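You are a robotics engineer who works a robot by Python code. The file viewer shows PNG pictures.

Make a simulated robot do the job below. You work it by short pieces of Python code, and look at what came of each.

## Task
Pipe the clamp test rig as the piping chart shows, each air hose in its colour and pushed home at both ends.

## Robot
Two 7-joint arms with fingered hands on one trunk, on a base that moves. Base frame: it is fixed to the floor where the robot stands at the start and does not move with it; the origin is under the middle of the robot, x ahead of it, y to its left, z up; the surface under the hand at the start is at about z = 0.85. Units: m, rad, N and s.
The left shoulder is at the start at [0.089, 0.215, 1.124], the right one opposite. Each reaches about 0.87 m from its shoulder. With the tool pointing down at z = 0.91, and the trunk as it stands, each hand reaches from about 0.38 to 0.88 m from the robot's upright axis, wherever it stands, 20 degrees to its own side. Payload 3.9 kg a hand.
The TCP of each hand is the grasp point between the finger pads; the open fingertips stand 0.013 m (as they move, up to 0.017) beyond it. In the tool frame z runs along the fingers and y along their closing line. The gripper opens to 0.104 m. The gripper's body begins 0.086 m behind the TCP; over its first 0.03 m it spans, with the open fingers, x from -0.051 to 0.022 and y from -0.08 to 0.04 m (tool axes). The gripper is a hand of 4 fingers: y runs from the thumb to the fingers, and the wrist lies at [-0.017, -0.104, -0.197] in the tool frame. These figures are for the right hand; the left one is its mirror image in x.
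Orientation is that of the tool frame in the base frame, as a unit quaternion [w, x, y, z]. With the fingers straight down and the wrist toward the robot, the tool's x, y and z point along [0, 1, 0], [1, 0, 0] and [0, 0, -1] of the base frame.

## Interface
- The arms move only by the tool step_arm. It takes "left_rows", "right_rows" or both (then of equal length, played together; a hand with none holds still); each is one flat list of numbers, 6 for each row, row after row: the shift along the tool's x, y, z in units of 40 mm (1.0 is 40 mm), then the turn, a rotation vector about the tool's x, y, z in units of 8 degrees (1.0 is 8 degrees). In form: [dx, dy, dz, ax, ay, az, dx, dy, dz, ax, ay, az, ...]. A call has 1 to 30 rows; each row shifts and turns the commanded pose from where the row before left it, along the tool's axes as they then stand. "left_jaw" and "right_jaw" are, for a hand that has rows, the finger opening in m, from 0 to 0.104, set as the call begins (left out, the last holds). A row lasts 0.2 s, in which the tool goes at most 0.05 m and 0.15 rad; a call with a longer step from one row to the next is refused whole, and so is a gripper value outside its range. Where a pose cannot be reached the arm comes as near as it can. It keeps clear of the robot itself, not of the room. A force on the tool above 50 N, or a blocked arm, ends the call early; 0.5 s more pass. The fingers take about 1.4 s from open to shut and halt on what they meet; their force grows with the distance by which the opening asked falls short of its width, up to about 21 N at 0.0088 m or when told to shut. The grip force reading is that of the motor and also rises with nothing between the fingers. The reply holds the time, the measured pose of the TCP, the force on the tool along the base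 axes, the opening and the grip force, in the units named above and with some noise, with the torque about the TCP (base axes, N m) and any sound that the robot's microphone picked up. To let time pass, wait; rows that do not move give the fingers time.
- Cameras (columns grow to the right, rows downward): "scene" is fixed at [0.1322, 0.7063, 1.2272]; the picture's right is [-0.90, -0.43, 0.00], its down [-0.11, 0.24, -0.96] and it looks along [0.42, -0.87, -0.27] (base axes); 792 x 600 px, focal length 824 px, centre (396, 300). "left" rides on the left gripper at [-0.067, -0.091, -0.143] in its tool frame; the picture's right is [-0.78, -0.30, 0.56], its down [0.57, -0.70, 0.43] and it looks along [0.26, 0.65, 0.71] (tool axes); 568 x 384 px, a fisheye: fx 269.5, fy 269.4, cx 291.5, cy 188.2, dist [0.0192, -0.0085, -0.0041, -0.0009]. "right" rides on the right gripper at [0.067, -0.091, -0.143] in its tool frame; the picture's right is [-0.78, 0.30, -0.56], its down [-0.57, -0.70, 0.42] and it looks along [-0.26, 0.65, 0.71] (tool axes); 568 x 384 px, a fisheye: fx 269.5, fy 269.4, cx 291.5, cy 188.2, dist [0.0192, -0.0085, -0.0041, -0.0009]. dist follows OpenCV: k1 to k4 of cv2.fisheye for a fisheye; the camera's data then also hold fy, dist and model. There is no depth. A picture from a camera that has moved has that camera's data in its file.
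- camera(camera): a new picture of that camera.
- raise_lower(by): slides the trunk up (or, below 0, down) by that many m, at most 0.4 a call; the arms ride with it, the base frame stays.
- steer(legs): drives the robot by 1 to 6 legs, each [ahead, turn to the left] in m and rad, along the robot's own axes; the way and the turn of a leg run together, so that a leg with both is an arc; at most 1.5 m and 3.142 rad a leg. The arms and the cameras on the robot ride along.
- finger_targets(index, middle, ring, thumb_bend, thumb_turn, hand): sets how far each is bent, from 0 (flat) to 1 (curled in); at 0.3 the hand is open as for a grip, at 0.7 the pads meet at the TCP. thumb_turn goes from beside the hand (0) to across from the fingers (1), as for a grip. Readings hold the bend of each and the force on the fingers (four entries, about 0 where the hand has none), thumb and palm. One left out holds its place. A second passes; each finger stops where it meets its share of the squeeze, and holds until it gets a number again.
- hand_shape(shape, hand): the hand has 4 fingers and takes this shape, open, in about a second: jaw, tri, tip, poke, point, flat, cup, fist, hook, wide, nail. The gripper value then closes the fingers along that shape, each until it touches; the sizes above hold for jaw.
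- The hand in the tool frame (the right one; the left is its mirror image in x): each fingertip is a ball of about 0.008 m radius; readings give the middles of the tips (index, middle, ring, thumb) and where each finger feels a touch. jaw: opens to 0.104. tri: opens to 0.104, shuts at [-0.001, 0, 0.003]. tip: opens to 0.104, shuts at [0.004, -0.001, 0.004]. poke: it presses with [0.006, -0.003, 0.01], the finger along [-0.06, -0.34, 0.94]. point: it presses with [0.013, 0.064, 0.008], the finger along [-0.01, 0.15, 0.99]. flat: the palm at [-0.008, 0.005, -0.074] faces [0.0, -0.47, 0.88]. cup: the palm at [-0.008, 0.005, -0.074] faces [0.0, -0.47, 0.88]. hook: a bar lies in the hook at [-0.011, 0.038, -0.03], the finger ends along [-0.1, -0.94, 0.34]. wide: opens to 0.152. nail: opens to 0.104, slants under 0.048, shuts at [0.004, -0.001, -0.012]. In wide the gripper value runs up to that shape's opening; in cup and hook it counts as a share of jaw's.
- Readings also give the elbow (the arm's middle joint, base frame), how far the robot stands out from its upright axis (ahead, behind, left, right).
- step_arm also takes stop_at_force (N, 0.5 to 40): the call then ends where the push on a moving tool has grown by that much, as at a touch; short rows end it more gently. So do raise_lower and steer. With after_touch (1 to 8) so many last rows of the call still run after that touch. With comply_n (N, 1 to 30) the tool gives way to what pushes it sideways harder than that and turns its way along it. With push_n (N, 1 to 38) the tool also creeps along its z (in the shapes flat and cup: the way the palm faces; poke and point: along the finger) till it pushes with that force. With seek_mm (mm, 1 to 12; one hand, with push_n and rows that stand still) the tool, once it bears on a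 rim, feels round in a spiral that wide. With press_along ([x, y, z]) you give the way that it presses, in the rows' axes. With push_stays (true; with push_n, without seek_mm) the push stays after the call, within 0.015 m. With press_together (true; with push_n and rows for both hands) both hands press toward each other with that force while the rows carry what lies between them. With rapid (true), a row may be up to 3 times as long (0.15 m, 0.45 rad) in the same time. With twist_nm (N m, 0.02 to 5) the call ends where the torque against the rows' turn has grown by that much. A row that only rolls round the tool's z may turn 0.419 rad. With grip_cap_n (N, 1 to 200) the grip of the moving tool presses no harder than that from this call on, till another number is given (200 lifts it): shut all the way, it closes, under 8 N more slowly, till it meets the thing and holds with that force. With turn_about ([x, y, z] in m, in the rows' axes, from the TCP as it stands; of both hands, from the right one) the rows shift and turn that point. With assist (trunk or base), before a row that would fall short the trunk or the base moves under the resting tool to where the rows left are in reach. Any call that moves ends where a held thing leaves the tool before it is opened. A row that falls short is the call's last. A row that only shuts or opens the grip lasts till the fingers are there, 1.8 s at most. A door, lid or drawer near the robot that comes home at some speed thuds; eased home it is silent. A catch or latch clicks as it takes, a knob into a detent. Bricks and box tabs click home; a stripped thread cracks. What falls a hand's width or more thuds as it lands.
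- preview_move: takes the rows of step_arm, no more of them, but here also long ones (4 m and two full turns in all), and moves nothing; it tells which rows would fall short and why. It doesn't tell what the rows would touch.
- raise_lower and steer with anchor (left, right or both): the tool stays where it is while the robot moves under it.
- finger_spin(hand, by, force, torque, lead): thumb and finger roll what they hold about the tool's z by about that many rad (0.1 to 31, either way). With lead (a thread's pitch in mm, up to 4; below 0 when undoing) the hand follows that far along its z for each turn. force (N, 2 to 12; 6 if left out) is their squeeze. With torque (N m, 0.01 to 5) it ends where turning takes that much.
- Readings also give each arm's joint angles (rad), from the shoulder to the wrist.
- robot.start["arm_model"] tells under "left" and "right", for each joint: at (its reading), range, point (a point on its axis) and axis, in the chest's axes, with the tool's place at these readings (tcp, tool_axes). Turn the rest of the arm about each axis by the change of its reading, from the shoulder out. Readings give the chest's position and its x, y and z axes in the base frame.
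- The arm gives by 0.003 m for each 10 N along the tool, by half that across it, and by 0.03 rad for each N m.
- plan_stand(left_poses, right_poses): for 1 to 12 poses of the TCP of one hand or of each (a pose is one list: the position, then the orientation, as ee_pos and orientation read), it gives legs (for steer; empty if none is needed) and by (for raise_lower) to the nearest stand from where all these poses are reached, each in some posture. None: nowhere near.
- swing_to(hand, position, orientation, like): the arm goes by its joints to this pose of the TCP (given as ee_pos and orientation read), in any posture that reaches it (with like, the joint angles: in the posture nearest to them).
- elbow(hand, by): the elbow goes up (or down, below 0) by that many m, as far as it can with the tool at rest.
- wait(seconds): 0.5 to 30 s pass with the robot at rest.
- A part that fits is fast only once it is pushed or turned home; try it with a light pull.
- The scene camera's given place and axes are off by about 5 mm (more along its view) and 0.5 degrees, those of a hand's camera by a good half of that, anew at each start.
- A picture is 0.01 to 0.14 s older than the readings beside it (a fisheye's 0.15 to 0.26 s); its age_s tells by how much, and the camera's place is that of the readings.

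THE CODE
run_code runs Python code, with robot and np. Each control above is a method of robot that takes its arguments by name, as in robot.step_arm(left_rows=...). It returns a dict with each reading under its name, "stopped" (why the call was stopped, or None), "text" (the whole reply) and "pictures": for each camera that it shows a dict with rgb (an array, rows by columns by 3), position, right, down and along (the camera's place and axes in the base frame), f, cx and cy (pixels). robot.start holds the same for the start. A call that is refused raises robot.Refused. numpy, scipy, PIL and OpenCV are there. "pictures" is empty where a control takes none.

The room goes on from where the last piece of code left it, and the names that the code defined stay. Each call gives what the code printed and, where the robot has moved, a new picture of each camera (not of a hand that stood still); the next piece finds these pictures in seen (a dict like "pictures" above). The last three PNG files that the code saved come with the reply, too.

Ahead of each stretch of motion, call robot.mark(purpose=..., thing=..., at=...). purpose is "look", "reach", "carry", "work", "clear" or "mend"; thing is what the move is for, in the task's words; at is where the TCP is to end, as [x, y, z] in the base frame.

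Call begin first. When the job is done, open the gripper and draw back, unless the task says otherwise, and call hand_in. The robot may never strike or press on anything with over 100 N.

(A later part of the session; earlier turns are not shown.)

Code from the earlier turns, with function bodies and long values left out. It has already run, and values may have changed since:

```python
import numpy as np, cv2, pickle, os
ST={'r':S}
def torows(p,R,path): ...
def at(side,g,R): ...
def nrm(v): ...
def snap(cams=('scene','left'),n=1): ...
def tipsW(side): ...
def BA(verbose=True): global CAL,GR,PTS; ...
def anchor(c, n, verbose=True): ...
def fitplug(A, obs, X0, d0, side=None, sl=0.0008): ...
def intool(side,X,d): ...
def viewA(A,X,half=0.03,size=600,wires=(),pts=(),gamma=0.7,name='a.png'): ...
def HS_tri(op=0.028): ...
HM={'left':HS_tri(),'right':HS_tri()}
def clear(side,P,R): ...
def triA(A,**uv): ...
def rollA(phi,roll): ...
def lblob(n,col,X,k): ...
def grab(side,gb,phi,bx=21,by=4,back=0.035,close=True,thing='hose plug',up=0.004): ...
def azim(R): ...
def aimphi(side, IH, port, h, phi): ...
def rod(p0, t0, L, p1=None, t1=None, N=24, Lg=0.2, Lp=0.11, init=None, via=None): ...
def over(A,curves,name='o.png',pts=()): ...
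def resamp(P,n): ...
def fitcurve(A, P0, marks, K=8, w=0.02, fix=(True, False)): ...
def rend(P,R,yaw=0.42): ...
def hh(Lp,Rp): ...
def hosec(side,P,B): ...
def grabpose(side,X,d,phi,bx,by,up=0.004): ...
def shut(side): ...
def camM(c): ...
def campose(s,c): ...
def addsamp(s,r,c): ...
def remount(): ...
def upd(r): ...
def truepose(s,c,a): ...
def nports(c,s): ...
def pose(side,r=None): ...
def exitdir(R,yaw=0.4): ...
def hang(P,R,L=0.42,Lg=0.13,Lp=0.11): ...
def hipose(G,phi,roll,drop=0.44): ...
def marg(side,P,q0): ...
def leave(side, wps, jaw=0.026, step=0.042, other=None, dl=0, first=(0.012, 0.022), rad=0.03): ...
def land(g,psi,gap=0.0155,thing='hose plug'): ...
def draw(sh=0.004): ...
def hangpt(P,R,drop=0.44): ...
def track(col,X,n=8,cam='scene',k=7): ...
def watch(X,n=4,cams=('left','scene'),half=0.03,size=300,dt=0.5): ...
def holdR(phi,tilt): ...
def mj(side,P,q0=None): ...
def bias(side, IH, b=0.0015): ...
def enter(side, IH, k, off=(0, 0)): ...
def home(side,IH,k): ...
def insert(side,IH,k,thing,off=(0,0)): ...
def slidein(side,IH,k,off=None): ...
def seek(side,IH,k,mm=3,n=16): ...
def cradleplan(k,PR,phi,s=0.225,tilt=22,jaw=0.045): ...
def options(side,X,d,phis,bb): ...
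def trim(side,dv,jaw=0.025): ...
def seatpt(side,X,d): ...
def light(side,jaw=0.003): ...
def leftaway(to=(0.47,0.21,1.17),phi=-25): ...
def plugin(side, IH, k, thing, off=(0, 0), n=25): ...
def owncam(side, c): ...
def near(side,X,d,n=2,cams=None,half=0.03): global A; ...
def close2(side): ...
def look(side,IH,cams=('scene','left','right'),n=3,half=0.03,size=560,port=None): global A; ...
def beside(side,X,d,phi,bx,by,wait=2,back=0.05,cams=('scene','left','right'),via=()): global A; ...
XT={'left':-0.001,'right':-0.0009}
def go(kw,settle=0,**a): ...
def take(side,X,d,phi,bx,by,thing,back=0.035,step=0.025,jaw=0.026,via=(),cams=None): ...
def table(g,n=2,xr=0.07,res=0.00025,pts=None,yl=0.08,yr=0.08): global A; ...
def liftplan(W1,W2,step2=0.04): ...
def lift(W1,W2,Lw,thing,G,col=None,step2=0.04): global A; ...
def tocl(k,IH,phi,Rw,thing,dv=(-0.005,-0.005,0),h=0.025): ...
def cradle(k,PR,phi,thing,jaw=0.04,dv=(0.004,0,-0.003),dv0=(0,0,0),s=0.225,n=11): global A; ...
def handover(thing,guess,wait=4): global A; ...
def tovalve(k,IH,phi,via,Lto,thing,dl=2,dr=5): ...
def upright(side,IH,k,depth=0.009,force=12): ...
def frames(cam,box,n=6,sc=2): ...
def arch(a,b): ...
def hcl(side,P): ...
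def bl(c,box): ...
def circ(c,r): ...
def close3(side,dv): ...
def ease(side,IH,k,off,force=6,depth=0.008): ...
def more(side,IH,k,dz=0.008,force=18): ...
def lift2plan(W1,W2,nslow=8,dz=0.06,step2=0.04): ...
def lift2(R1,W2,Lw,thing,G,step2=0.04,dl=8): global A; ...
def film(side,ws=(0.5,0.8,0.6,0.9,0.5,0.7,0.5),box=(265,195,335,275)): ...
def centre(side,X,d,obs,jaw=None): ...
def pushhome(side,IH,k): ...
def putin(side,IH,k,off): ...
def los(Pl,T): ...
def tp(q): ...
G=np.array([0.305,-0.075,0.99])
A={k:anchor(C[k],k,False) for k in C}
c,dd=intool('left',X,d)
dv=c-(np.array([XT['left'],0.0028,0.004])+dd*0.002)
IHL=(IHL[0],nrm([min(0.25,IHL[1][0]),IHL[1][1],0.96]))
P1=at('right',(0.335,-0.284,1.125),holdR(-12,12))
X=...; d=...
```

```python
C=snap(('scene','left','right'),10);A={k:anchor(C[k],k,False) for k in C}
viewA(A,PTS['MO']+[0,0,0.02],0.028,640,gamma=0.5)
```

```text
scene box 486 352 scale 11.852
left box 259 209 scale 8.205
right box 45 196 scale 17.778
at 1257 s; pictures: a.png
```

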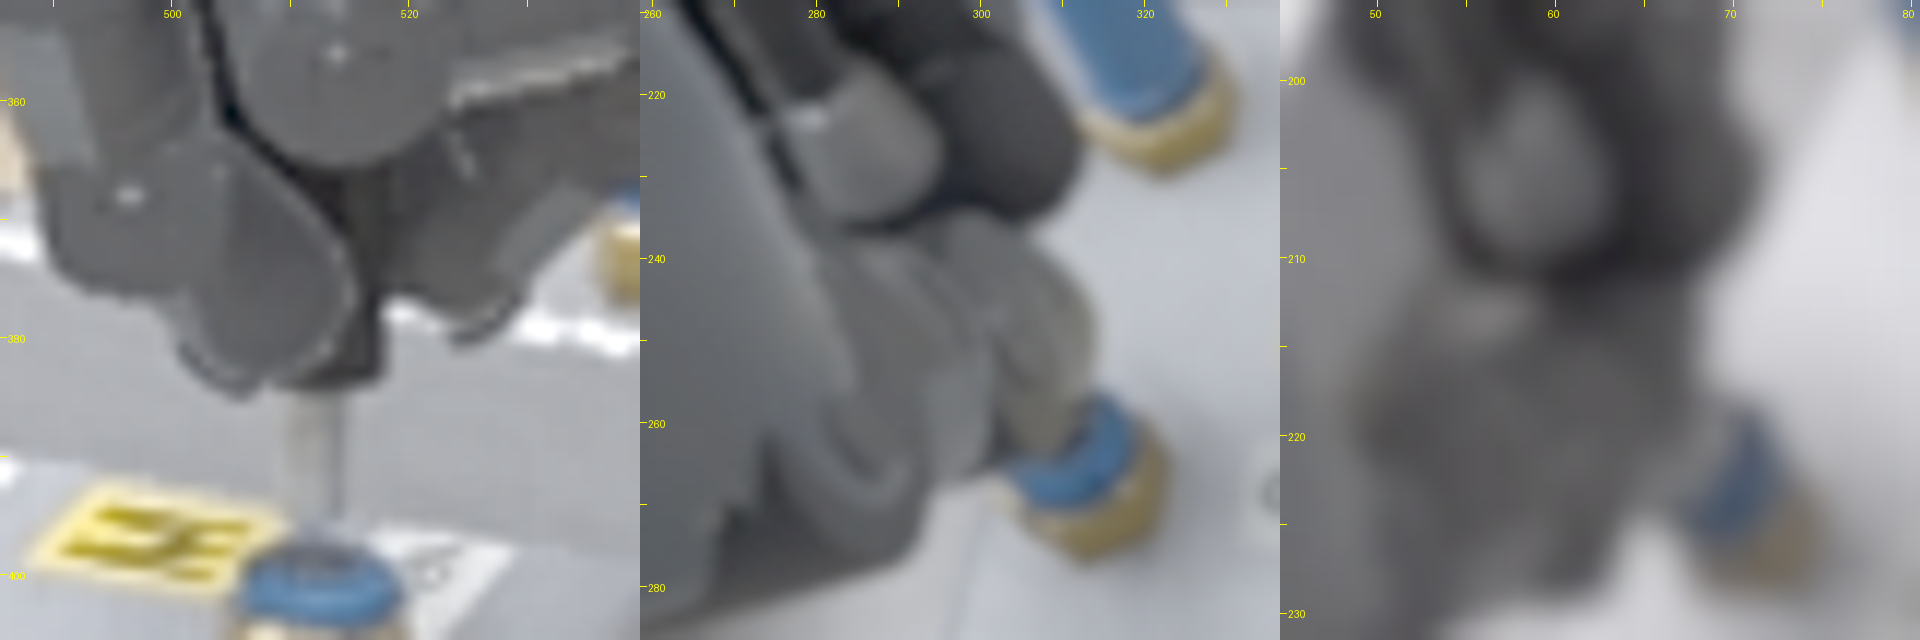

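View /workdir/runs/start0/a.png

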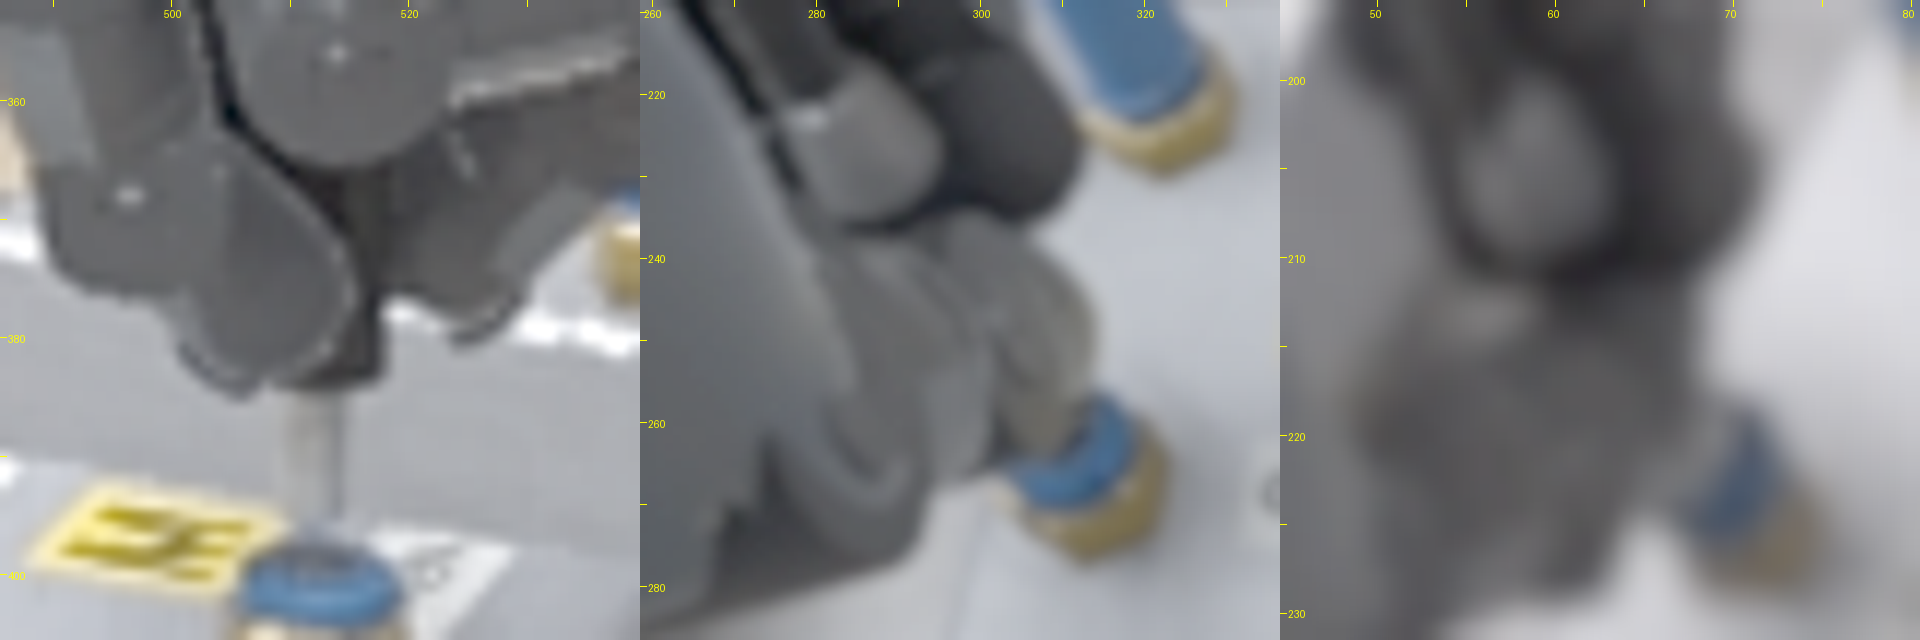

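```python
X,d=fitplug(A,[('scene','tip',(511.9,394.3),.6),('scene','front',(512.2,382.3),.5),('left','rear',(286.5,228.3),.7),('left','top',(279,219.8),.7),('right','rear',(58.8,205.8),.6),('right','tip',(68.2,219.8),1.0)],X,d,side='left',sl=0.002)
IHL=intool('left',X,d);o=(X+d*0.025-PTS['MO']);print(IHL,o*1000)
assert np.linalg.norm(o[:2])<0.003
robot.mark(purpose='work',thing='last black hose into M OPEN',at=[float(v) for v in pose('left')[0]-[0,0,0.018]])
h=putin('left',IHL,'MO',o[:2]);print(h)
X,d=look('left',IHL,port='MO',n=3,size=620)
```

```text
res [ 0.1 -0.2 -0.1 -0.2 -0.4  1.1  0.2 -0.4  0.6 -0.4 -0.  -0.3 -0.6 -0.2  0.  -0.   0.1]
in tool: centre [1.6 2.  3.7] dir [ 0.212 -0.255  0.943]
centre [ 0.3583 -0.0396  0.9435] dir [-0.014 -0.05  -0.999] tip [ 0.3579 -0.0409  0.9185]
(array([0.0016, 0.002 , 0.0037]), array([ 0.2122, -0.2552,  0.9433])) [ 1.0453 -1.6886  4.0814]
ease 1258.2 None [-1.4 -1.2 -2.3] -2.5 [0.2, 0.7, 1.6] [9.2, 17.4, 0.0, 0.0, 17.9, 0.0]
None [ -0.3  -0.5 -15.2] [-2.7, -0.3, 19.6] [11.3, 20.5, 0.0, 0.1, 21.9, 0.0] snap
snap
scene {'tip': (512.1, 412.8), 'front': (512.8, 400.7), 'rear': (514.0, 378.2), 'top': (514.5, 368.8)} port [512.3 398.7]
left {'tip': (308.8, 259.1), 'front': (301.5, 249.7), 'rear': (286.4, 229.6), 'top': (279.3, 220.1)} port [299.7 247.5]
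right {'tip': (72.4, 225.5), 'front': (69.8, 221.5), 'rear': (64.7, 213.6), 'top': (62.5, 210.0)} port [ 69.2 220.4]
scene box 483 367 scale 10.69
left box 257 204 scale 7.381
right box 49 201 scale 16.316
tip off [ -0.3  -0.5 -15.2] [[-0.0069, 0.0058, 0.0019], [0.0116, 0.0096, 0.0042], [0.0296, -0.0057, -0.0647], [-0.0003, -0.0071, 0.0007]]
at 1260 s; pictures: scene, left, a.png
```

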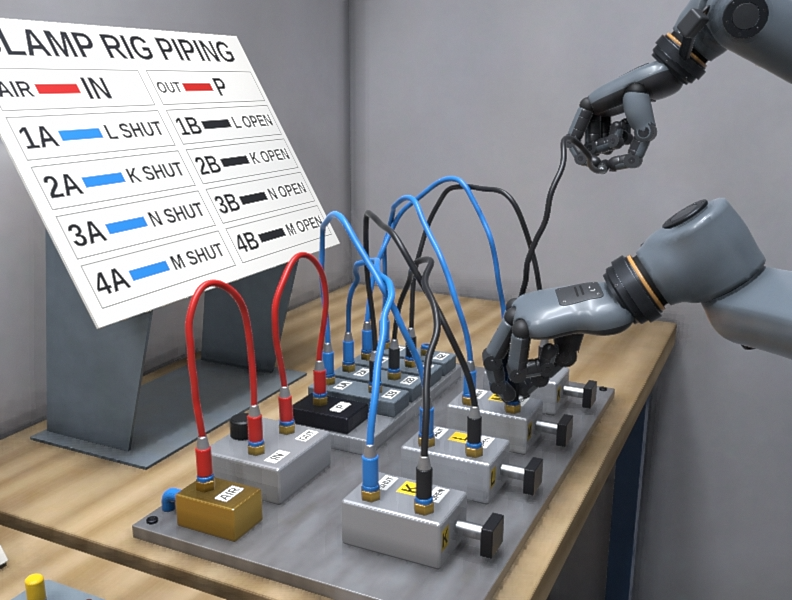

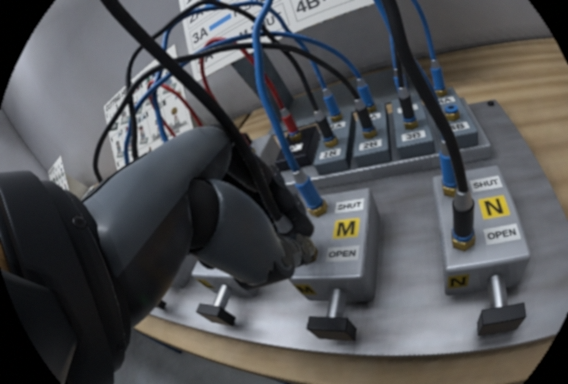

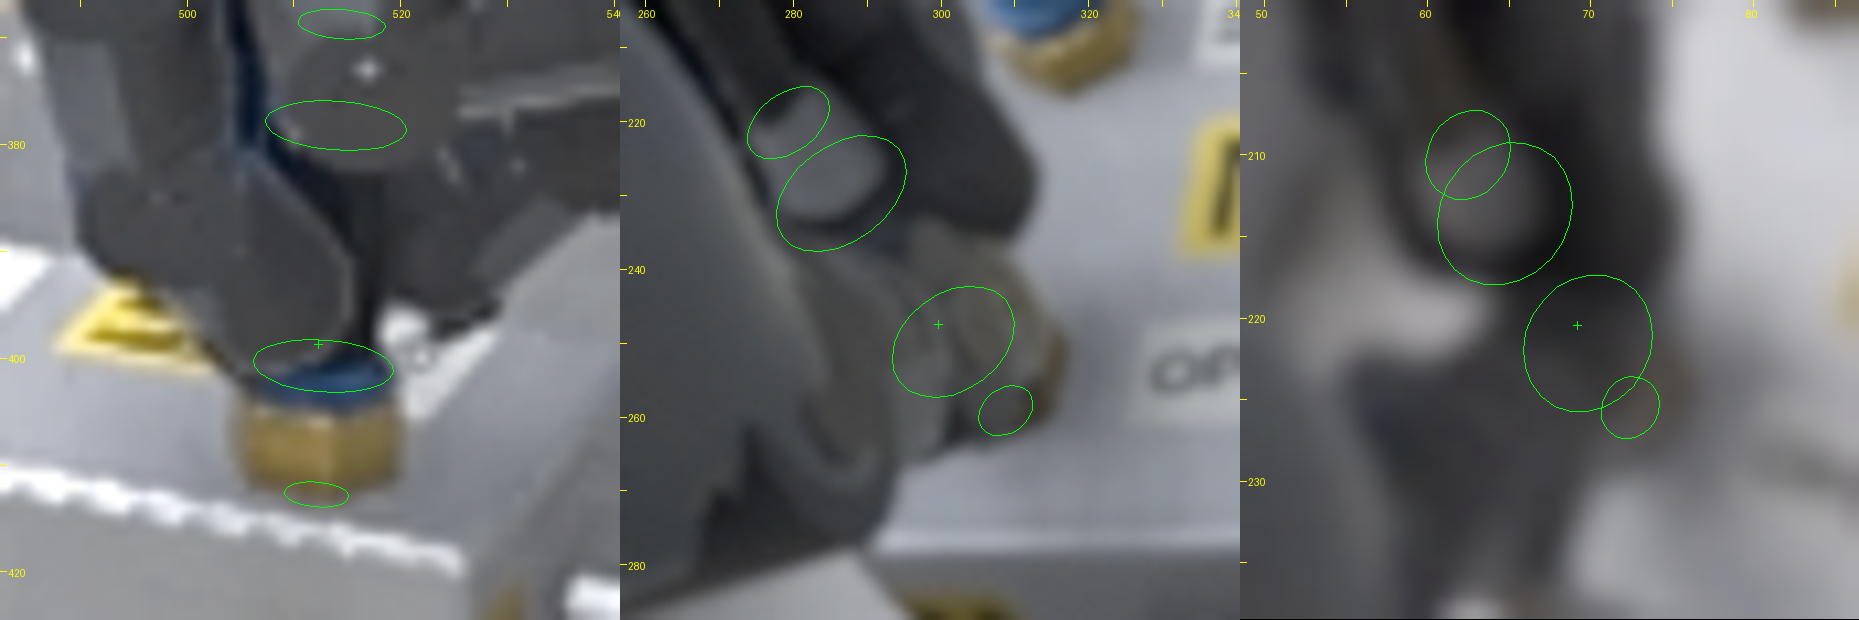

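```python
cv0=rod(PTS['MO']+[0,0,0.033],[0,0,1],0.42,*rend(*pose('right')),Lg=0.13)
over(A,[cv0]);print(np.round(cv0[::2],3).tolist())
for x,ph in ((0.345,-8),(0.345,-14),(0.35,-20)):
    PR=at('right',(x,-0.27,1.025),holdR(ph,30));cv,W=cradleplan('MO',PR,10);print(x,ph,np.round([w[0] for w in W],3).tolist(),[mj('left',w) for w in W],mj('right',PR),hcl('left',W[-1]))
```

```text
[[0.357, -0.039, 0.947], [0.355, -0.035, 0.982], [0.349, -0.028, 1.016], [0.339, -0.023, 1.049], [0.327, -0.025, 1.082], [0.314, -0.037, 1.111], [0.304, -0.061, 1.135], [0.298, -0.092, 1.15], [0.298, -0.127, 1.155], [0.303, -0.161, 1.153], [0.31, -0.195, 1.147], [0.319, -0.228, 1.14], [0.328, -0.261, 1.133]]
0.345 -8 [[0.34, -0.016, 1.034], [0.306, -0.037, 1.084], [0.287, -0.096, 1.097]] [(0.53, 4), (0.32, 4), (0.41, 4)] (0.37, 4) {'L-': 0.153, 'L+': 0.152, 'K+': 0.199, 'K-': 0.134, 'N+': 0.106, 'N-': 0.066, 'M+': 0.129}
0.345 -14 [[0.343, -0.014, 1.034], [0.317, -0.035, 1.089], [0.302, -0.094, 1.103]] [(0.53, 4), (0.33, 4), (0.43, 4)] (0.34, 4) {'L-': 0.144, 'L+': 0.142, 'K+': 0.189, 'K-': 0.125, 'N+': 0.096, 'N-': 0.058, 'M+': 0.119}
0.35 -20 [[0.348, -0.014, 1.035], [0.333, -0.034, 1.093], [0.324, -0.093, 1.11]] [(0.54, 4), (0.36, 4), (0.46, 4)] (0.34, 4) {'L-': 0.13, 'L+': 0.128, 'K+': 0.174, 'K-': 0.113, 'N+': 0.081, 'N-': 0.047, 'M+': 0.102}
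at 1260 s; pictures: none, as the robot has not moved
```

View /workdir/runs/start0/o.png

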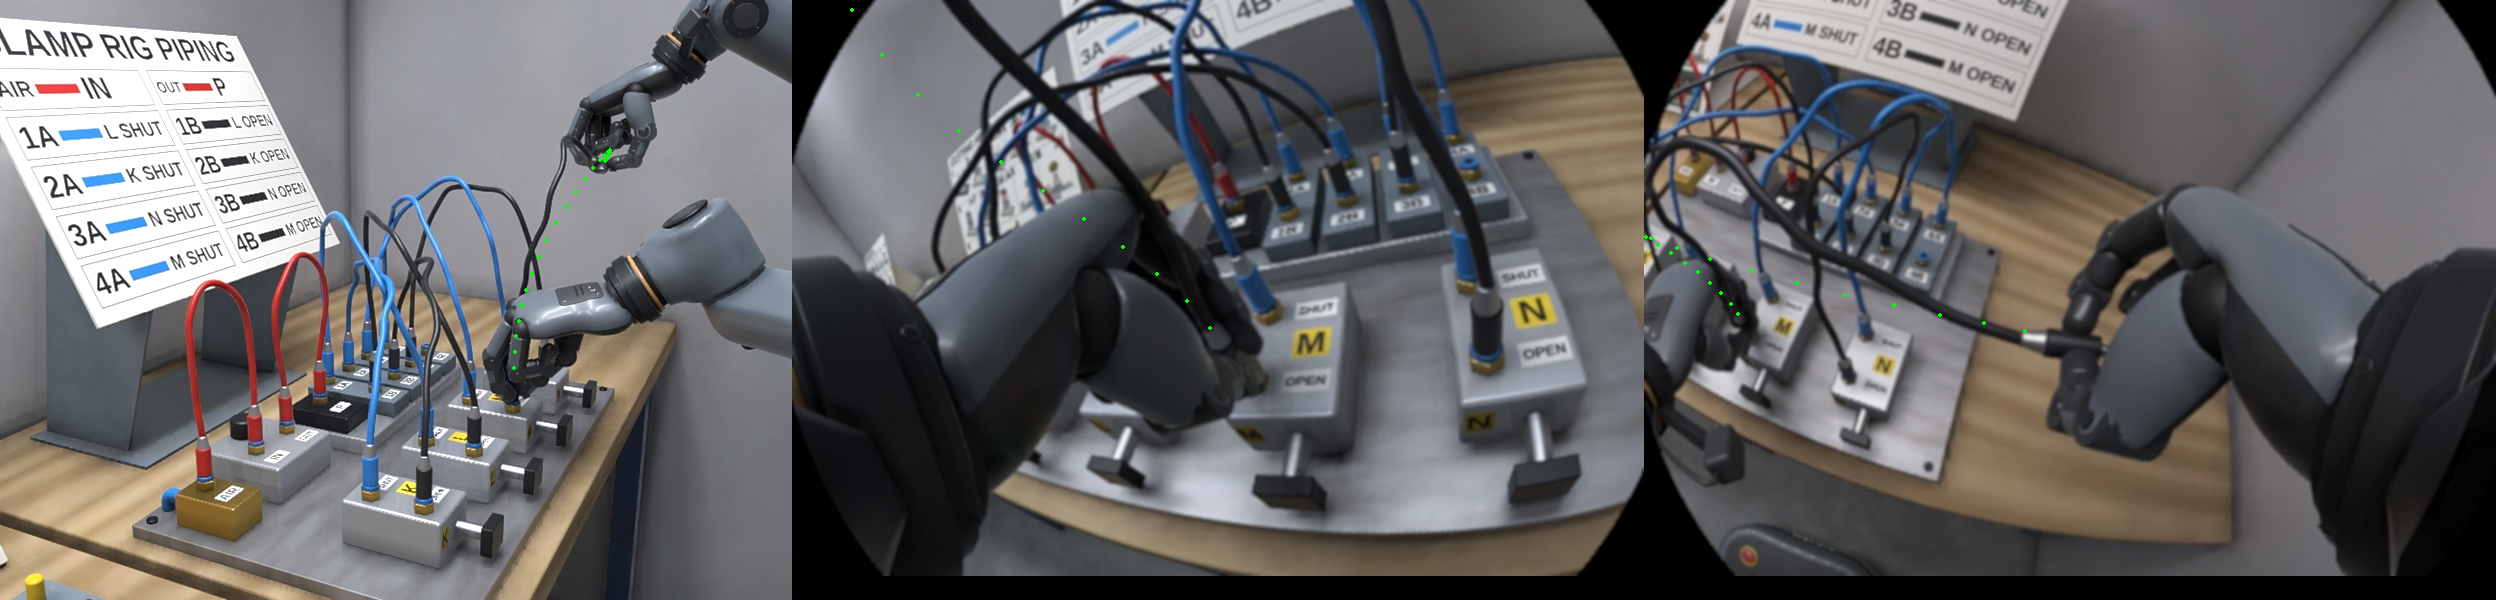

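```python
PR=at('right',(0.345,-0.27,1.025),holdR(-8,30))
cradle('MO',PR,12,'last black hose, middle',jaw=0.040,dv0=(0.010,-0.006,0),dv=(0.046,-0.002,-0.002))
print(ST['r']['left_finger forces'],ST['r']['right_finger forces'],ST['r']['right_force'])
```

```text
[[ 0.349 -0.022  1.034]
 [ 0.334 -0.041  1.083]
 [ 0.333 -0.097  1.095]]
rows 13 hand-hand (0.129, 11, 21, 22)
  left {'blocks': (0.007, 0, 12), 'ports': (-0.001, 0, 1)} q [ 0.24  0.11 -0.98  1.98 -0.28 -1.5   1.39] elbow [0.03 0.23 1.13]
  right {} q [-0.32  0.4   0.01  2.13  0.69 -1.03  0.39] elbow [-0.12 -0.33  1.14]
(0.48, 2) (0.37, 4)
left t 1263.4  [ 0.3356 -0.0978  1.0957] F [0.7, 0.6, -0.3] ff [0.1, 0.0, 0.0, 0.0, 0.0] 
right t 1263.4  [ 0.3487 -0.2698  1.0099] F [-0.4, -0.6, -1.2] ff [6.3, 0.1, 0.1, 0.0, 5.9] 
scene box 501 138 scale 5.085
left box 194 132 scale 3.158
[0.1, 0.0, 0.0, 0.0, 0.0, 0.0] [6.3, 0.1, 0.1, 0.0, 5.9, 0.1] [-0.4, -0.6, -1.2]
at 1263 s; pictures: scene, right, left, a.png
```

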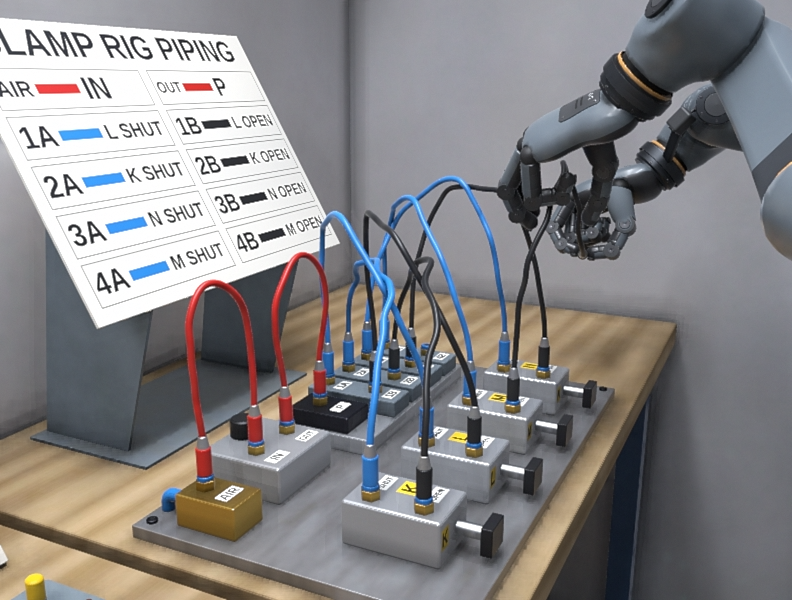

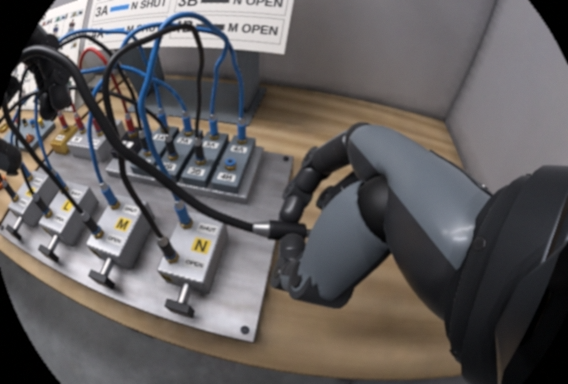

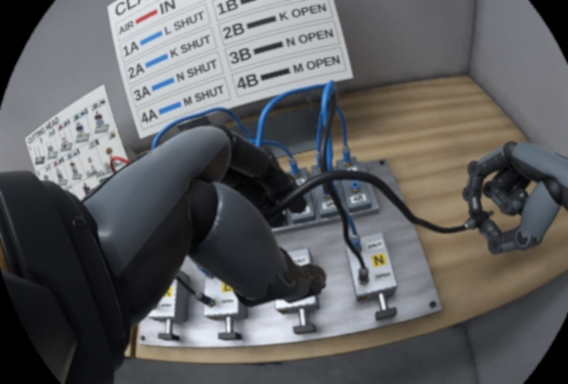

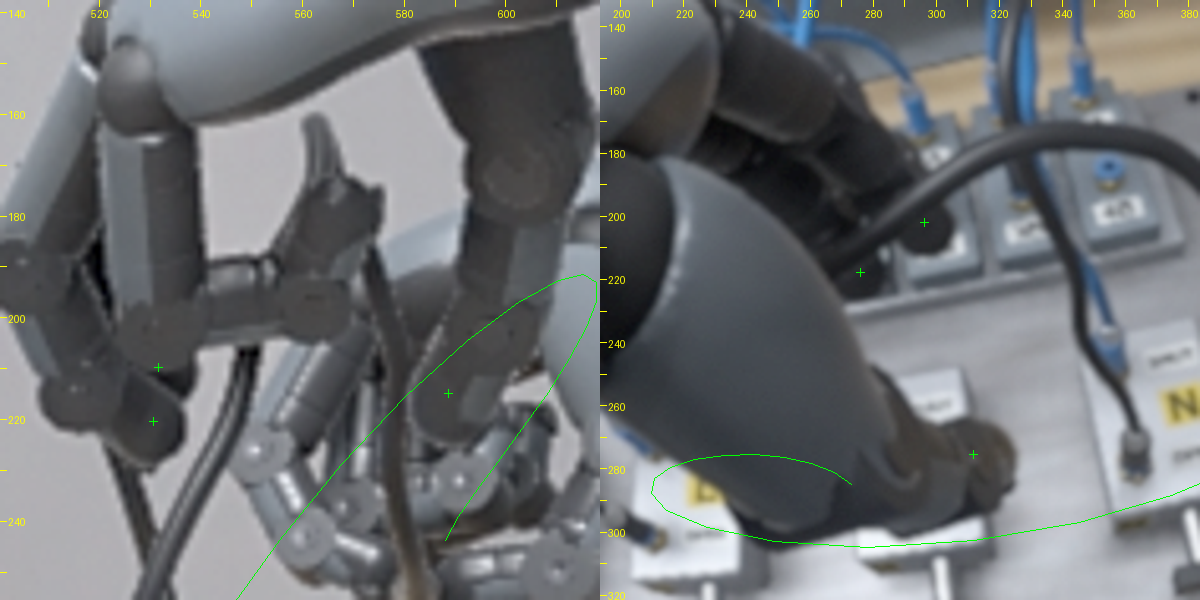

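```python
C=snap(('scene','left','right'),3);A={k:anchor(C[k],k,False) for k in C}
cv0=rod(PTS['MO']+[0,0,0.033],[0,0,1],0.42,*rend(*pose('right')),Lg=0.13);s=np.linspace(0,1,len(cv0));cv0=cv0+np.outer(np.sin(np.pi*s)**2,[0.045,-0.01,0.02])
cv1=fitcurve(A,cv0,{'scene':np.array([(520,300),(531,255),(545,222),(549,205),(557,183),(563,160),(574,190),(578,215)]),'left':np.array([(265,218),(290,198),(320,179),(345,174),(380,183),(400,205),(420,223),(445,230)]),'right':np.array([(220,215),(180,190),(140,160),(110,135),(85,95),(65,65),(45,52),(25,62)])},K=10,fix=(True,True))
print(cv1[1]);cv1=cv1[0];over(A,[cv1],pts=tipsW('left')[[0,1,3]])
p,R=pose('left');print(np.round((cv1[5:17]-p)@R*1000).tolist());print(np.round(cv1[::2],3).tolist())
```

```text
0.4044263674760356
[[72.0, 29.0, 40.0], [65.0, 26.0, 25.0], [56.0, 22.0, 12.0], [45.0, 17.0, -0.0], [33.0, 13.0, -11.0], [19.0, 9.0, -20.0], [4.0, 6.0, -27.0], [-12.0, 4.0, -31.0], [-29.0, 3.0, -33.0], [-45.0, 1.0, -30.0], [-59.0, -3.0, -21.0], [-66.0, -8.0, -7.0]]
[[0.357, -0.039, 0.947], [0.355, -0.04, 0.981], [0.354, -0.04, 1.015], [0.349, -0.043, 1.048], [0.343, -0.053, 1.079], [0.339, -0.071, 1.107], [0.34, -0.096, 1.129], [0.343, -0.128, 1.141], [0.34, -0.157, 1.127], [0.337, -0.174, 1.098], [0.336, -0.193, 1.071], [0.337, -0.218, 1.048], [0.339, -0.248, 1.032]]
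at 1263 s; pictures: none, as the robot has not moved
```

View /workdir/runs/start0/o.png

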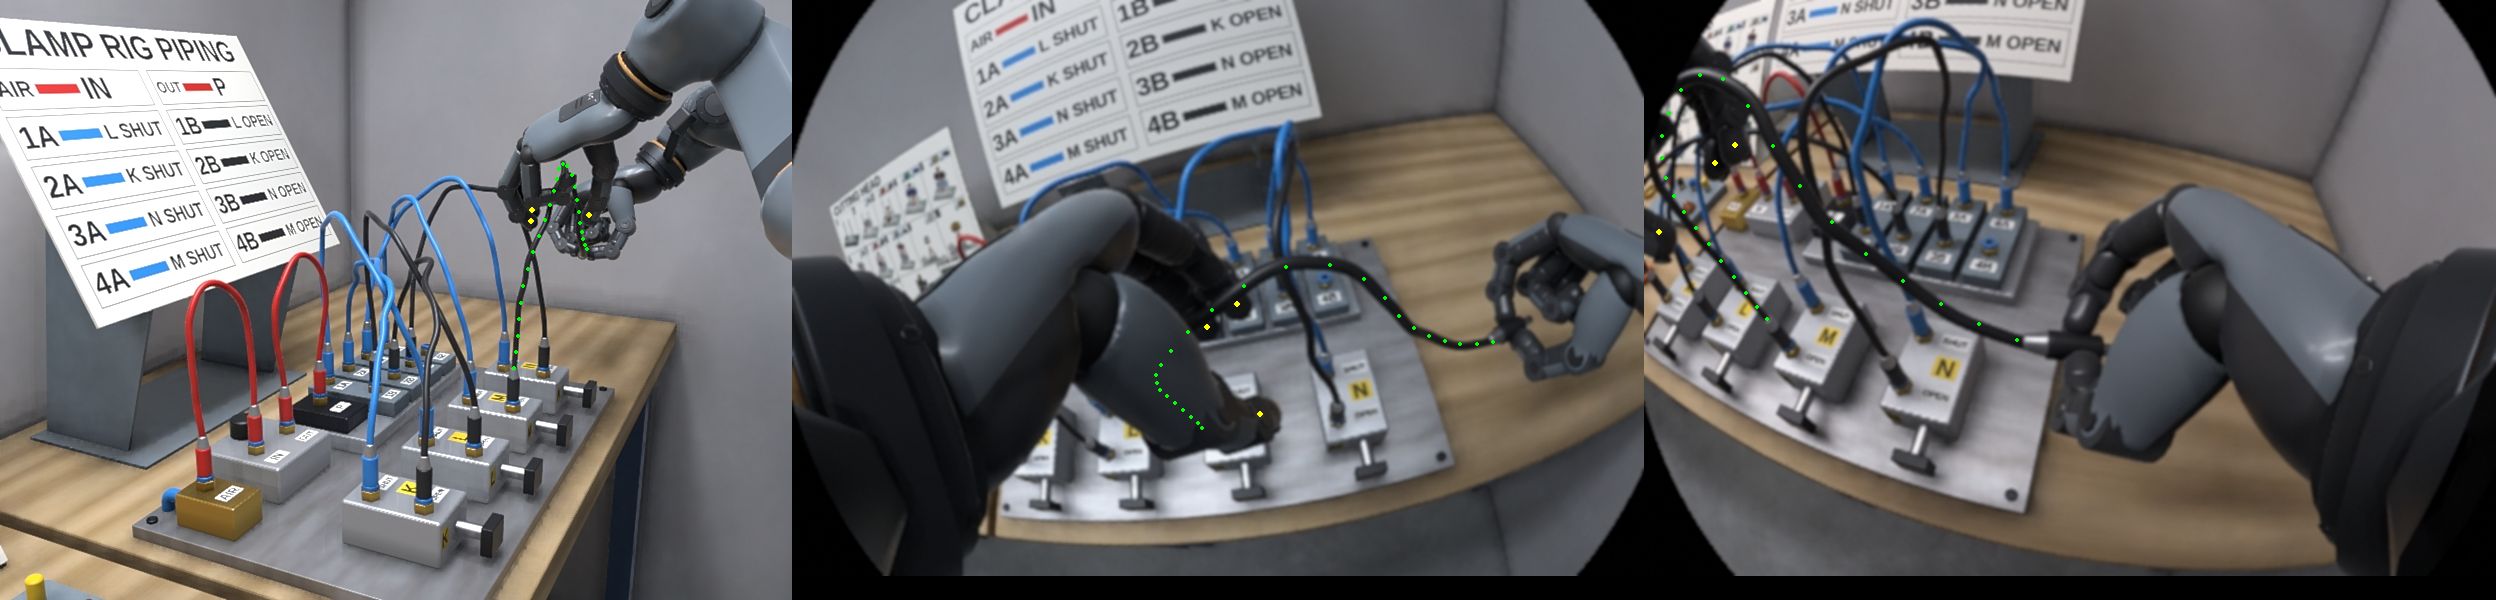

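```python
p,R=pose('left');Pl=(p+[-0.016,-0.016,0.010],R);print(mj('left',Pl),hcl('left',Pl))
robot.mark(purpose='carry',thing='last black hose, middle',at=[float(v) for v in Pl[0]])
r=upd(robot.step_arm(left_rows=torows(p,R,[(p,R)]+[(p+(Pl[0]-p)*f,R) for f in (0.1,0.35,0.65,0.9,1)]),left_jaw=0.001));print(r['t'],r['left_finger forces'],r['left_opening']);HM['left']=HS_tri(0.004)
assert r['left_opening']<0.004
guess=np.array((0.30,-0.195,0.95))
robot.mark(purpose='reach',thing='last black hose, second plug',at=[float(v) for v in guess])
r=upd(robot.hand_shape(shape='tri',hand='right'));HM['right']=HS_tri(0.1)
r=upd(robot.wait(seconds=2));print(r['t'],r.get('heard'))
C=snap(('scene','left','right'),3);A={k:anchor(C[k],k,False) for k in C};viewA(A,guess,0.06,600)
```

```text
(0.41, 6) {'L-': 0.146, 'L+': 0.143, 'K+': 0.181, 'K-': 0.127, 'N+': 0.068, 'N-': 0.031, 'M+': 0.099}
1266.5 [0.0, 0.0, 0.1, 0.0, 0.0, 0.0] 0.0
1269.7 None
scene box 554 279 scale 5.882
left box 346 248 scale 6.122
right box 113 235 scale 4.412
at 1273 s; pictures: scene, right, left, a.png
```

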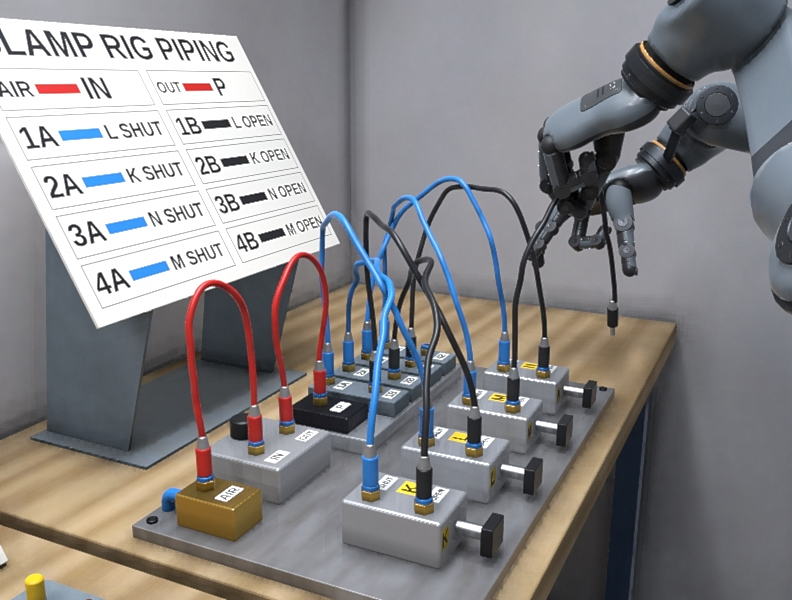

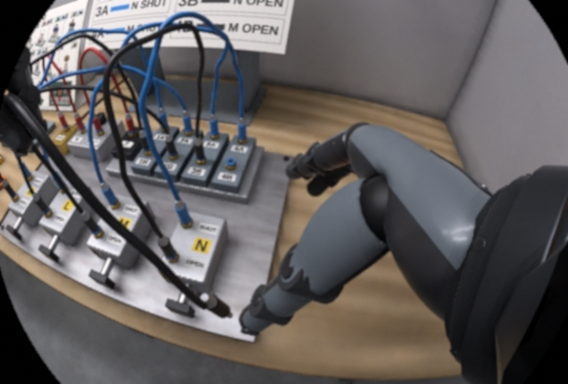

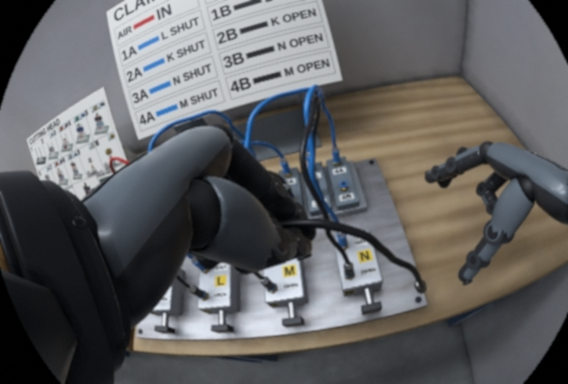

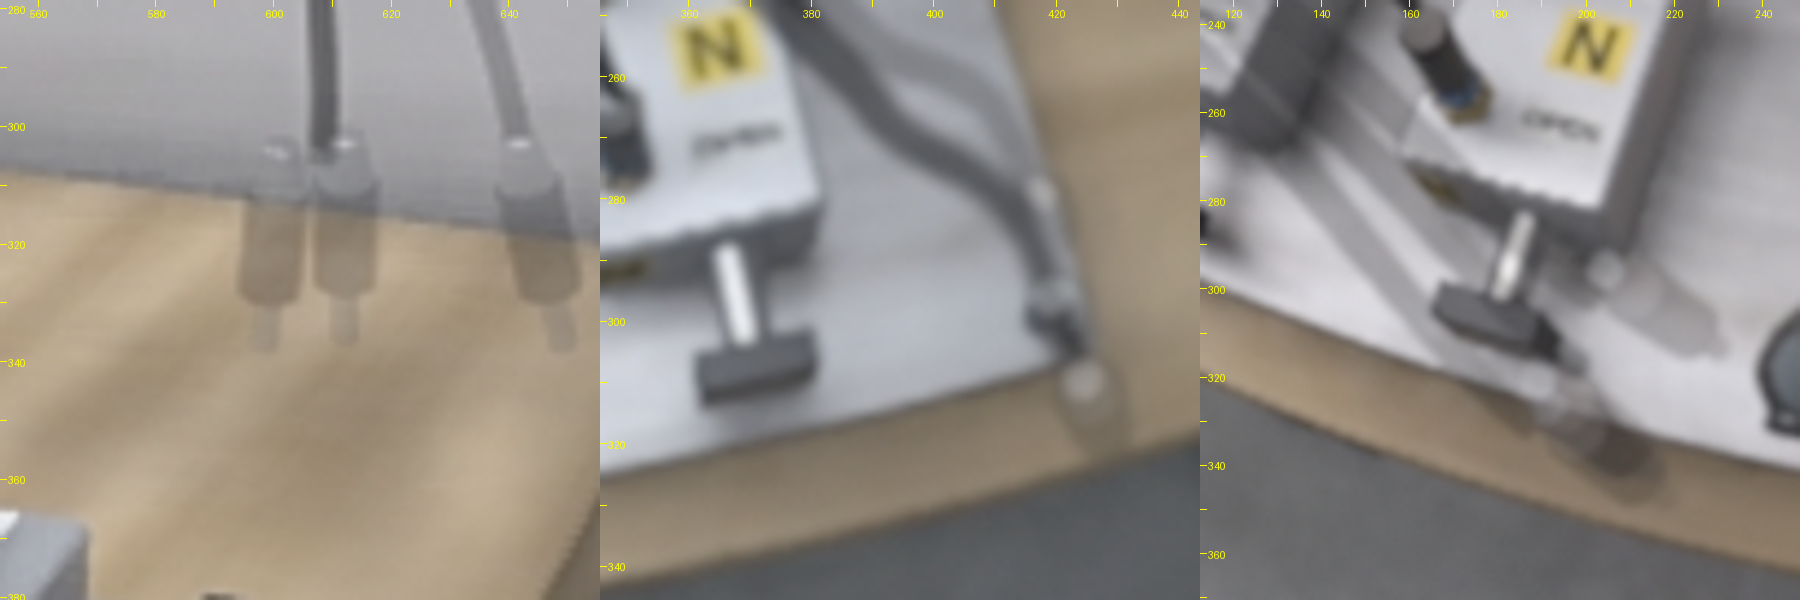

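```python
X=triA(A,scene=(621,320),left=(420,297),right=(207,320));d=nrm([-0.05,-0.15,-0.98])
SKIP=set();HM['right']=HS_tri(0.03)
P,Rg,ring=grabpose('right',X,d,-4,18,9);print(P,mj('right',(P,Rg)),{k:v for k,v in clear('right',P,Rg).items() if v[0]<0.03},hcl('right',(P,Rg)))
beside('right',X,d,-4,18,9,wait=20,back=0.06)
```

```text
tri [ 0.2901 -0.2217  0.9573] [array([-1.7, -0.3]), array([0.6, 0.6]), array([-0.6,  1.3])]
[ 0.2875 -0.2205  0.9646] (0.3, 4) {} {'L-': 0.249, 'L+': 0.283, 'K+': 0.263, 'K-': 0.216, 'N+': 0.096, 'N-': 0.067, 'M+': 0.183}
rows 8 hand-hand (0.123, 1, 21, 22)
  right {} q [-0.56  0.35 -0.14  2.23  0.23 -0.85  0.28] elbow [-0.19 -0.31  1.16]
right t 1278.7  [ 0.2844 -0.2802  0.9699] F [-0.6, 0.5, -0.1] ff [0.1, 0.0, 0.0, 0.1, 0.0] 
scene {'tip': (619.4, 339.5), 'front': (619.3, 329.2), 'rear': (619.2, 310.1), 'top': (619.2, 302.0)}
left {'tip': (420.0, 302.6), 'front': (420.5, 300.0), 'rear': (421.4, 294.8), 'top': (421.8, 292.4)}
right {'tip': (203.2, 223.4), 'front': (204.5, 213.0), 'rear': (207.6, 191.0), 'top': (209.2, 180.6)}
scene box 590 290 scale 10.345
left box 391 268 scale 10.345
right box 157 154 scale 6.25
at 1299 s; pictures: scene, right, a.png
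```

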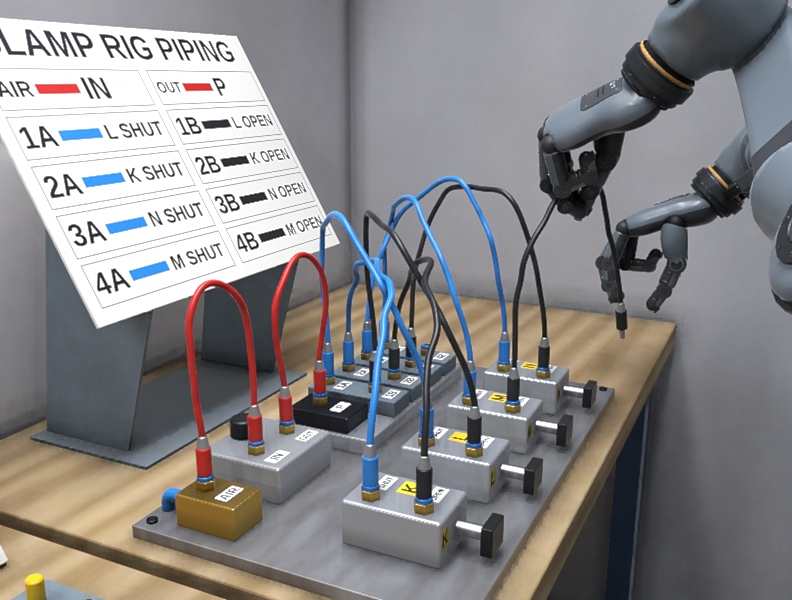

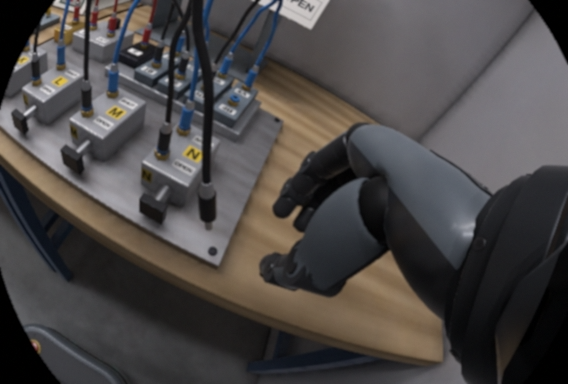

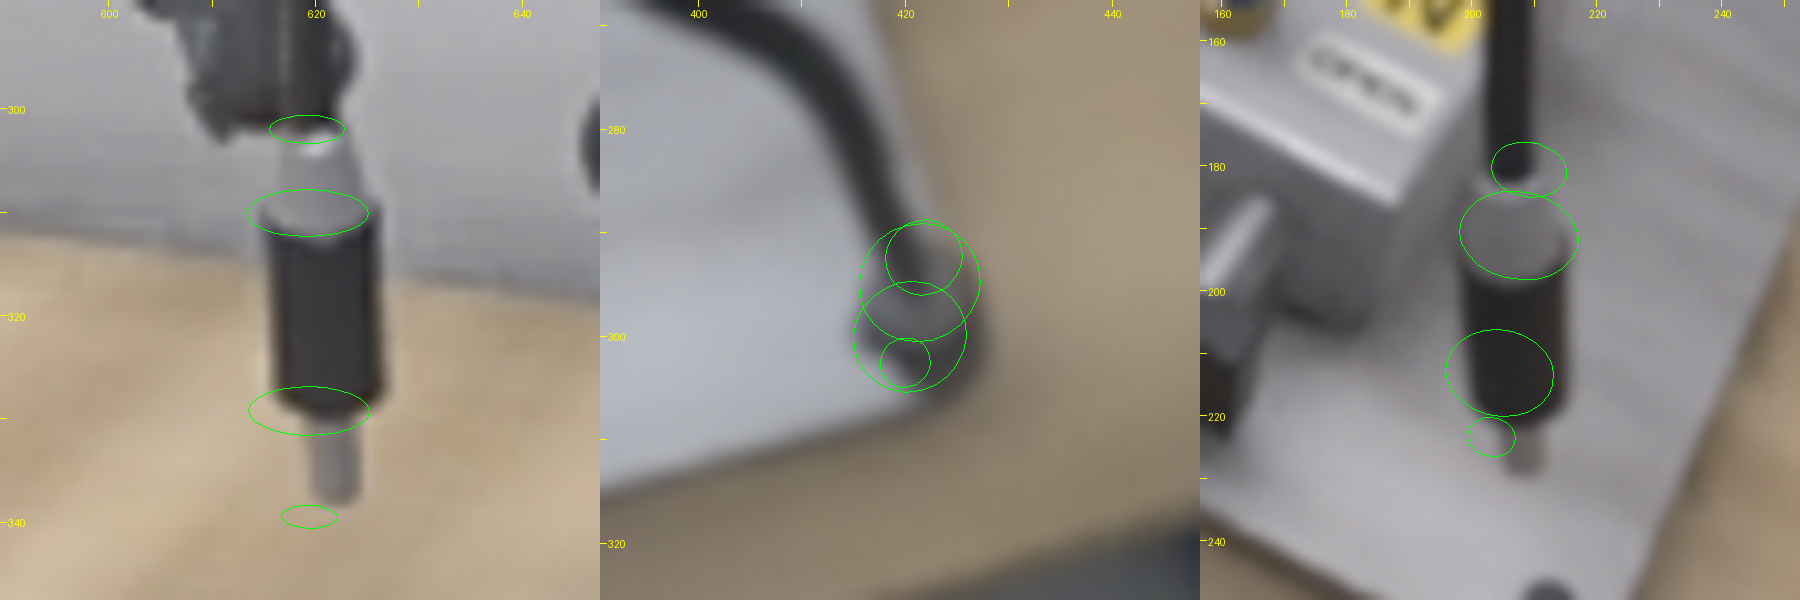

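```python
X,d=fitplug(A,[('scene','tip',(622,337.2),.6),('scene','front',(621.5,327.3),.5),('scene','rear',(620.5,310.3),.5),('scene','top',(620,303),.6),('right','rear',(206.5,192.5),.6),('right','front',(207.6,215.3),.7),('right','tip',(208.3,226.5),.7),('right','top',(206,181.8),.7),('left','rear',(421.3,296),1.0)],X,d)
P,Rg,ring=grabpose('right',X,d,-4,18,9);print(mj('right',(P,Rg)))
take('right',X,d,-4,18,9,'last black hose, second plug',back=0.02)
```

```text
res [-0.6  0.2 -0.4  1.1  0.3 -0.4  0.6 -0.7 -0.1 -0.3  0.2  0.7  0.2  0.5 -0.1 -0.9  0.3  0.2  0.1  0.3]
centre [ 0.2886 -0.2232  0.9579] dir [-0.047 -0.29  -0.956] tip [ 0.2874 -0.2304  0.934 ]
(0.32, 4)
rows 5 hand-hand (0.086, 4, 12, 3)
  right {} q [-0.55  0.17 -0.34  2.19 -0.21 -0.89  0.34] elbow [-0.19 -0.25  1.15]
right t 1300.6  [ 0.2862 -0.2196  0.9632] F [-1.0, 0.2, -0.9] ff [0.0, 0.0, 0.0, 0.0, 0.0] 
off [ 0.3  1.6 -0.5]
scene {'tip': (621.7, 337.3), 'front': (621.3, 327.9), 'rear': (620.6, 310.1), 'top': (620.4, 302.6)}
right {'tip': (274.7, 256.3), 'front': (279.6, 247.8), 'rear': (290.1, 229.5), 'top': (295.1, 220.7)}
scene box 595 294 scale 12.0
right box 242 197 scale 7.143
centre [-3.5  1.9  5.7] at tips [-2.9  2.1  4. ] dir [-0.3  -0.15  0.94]
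at 1301 s; pictures: scene, right, a.png
```

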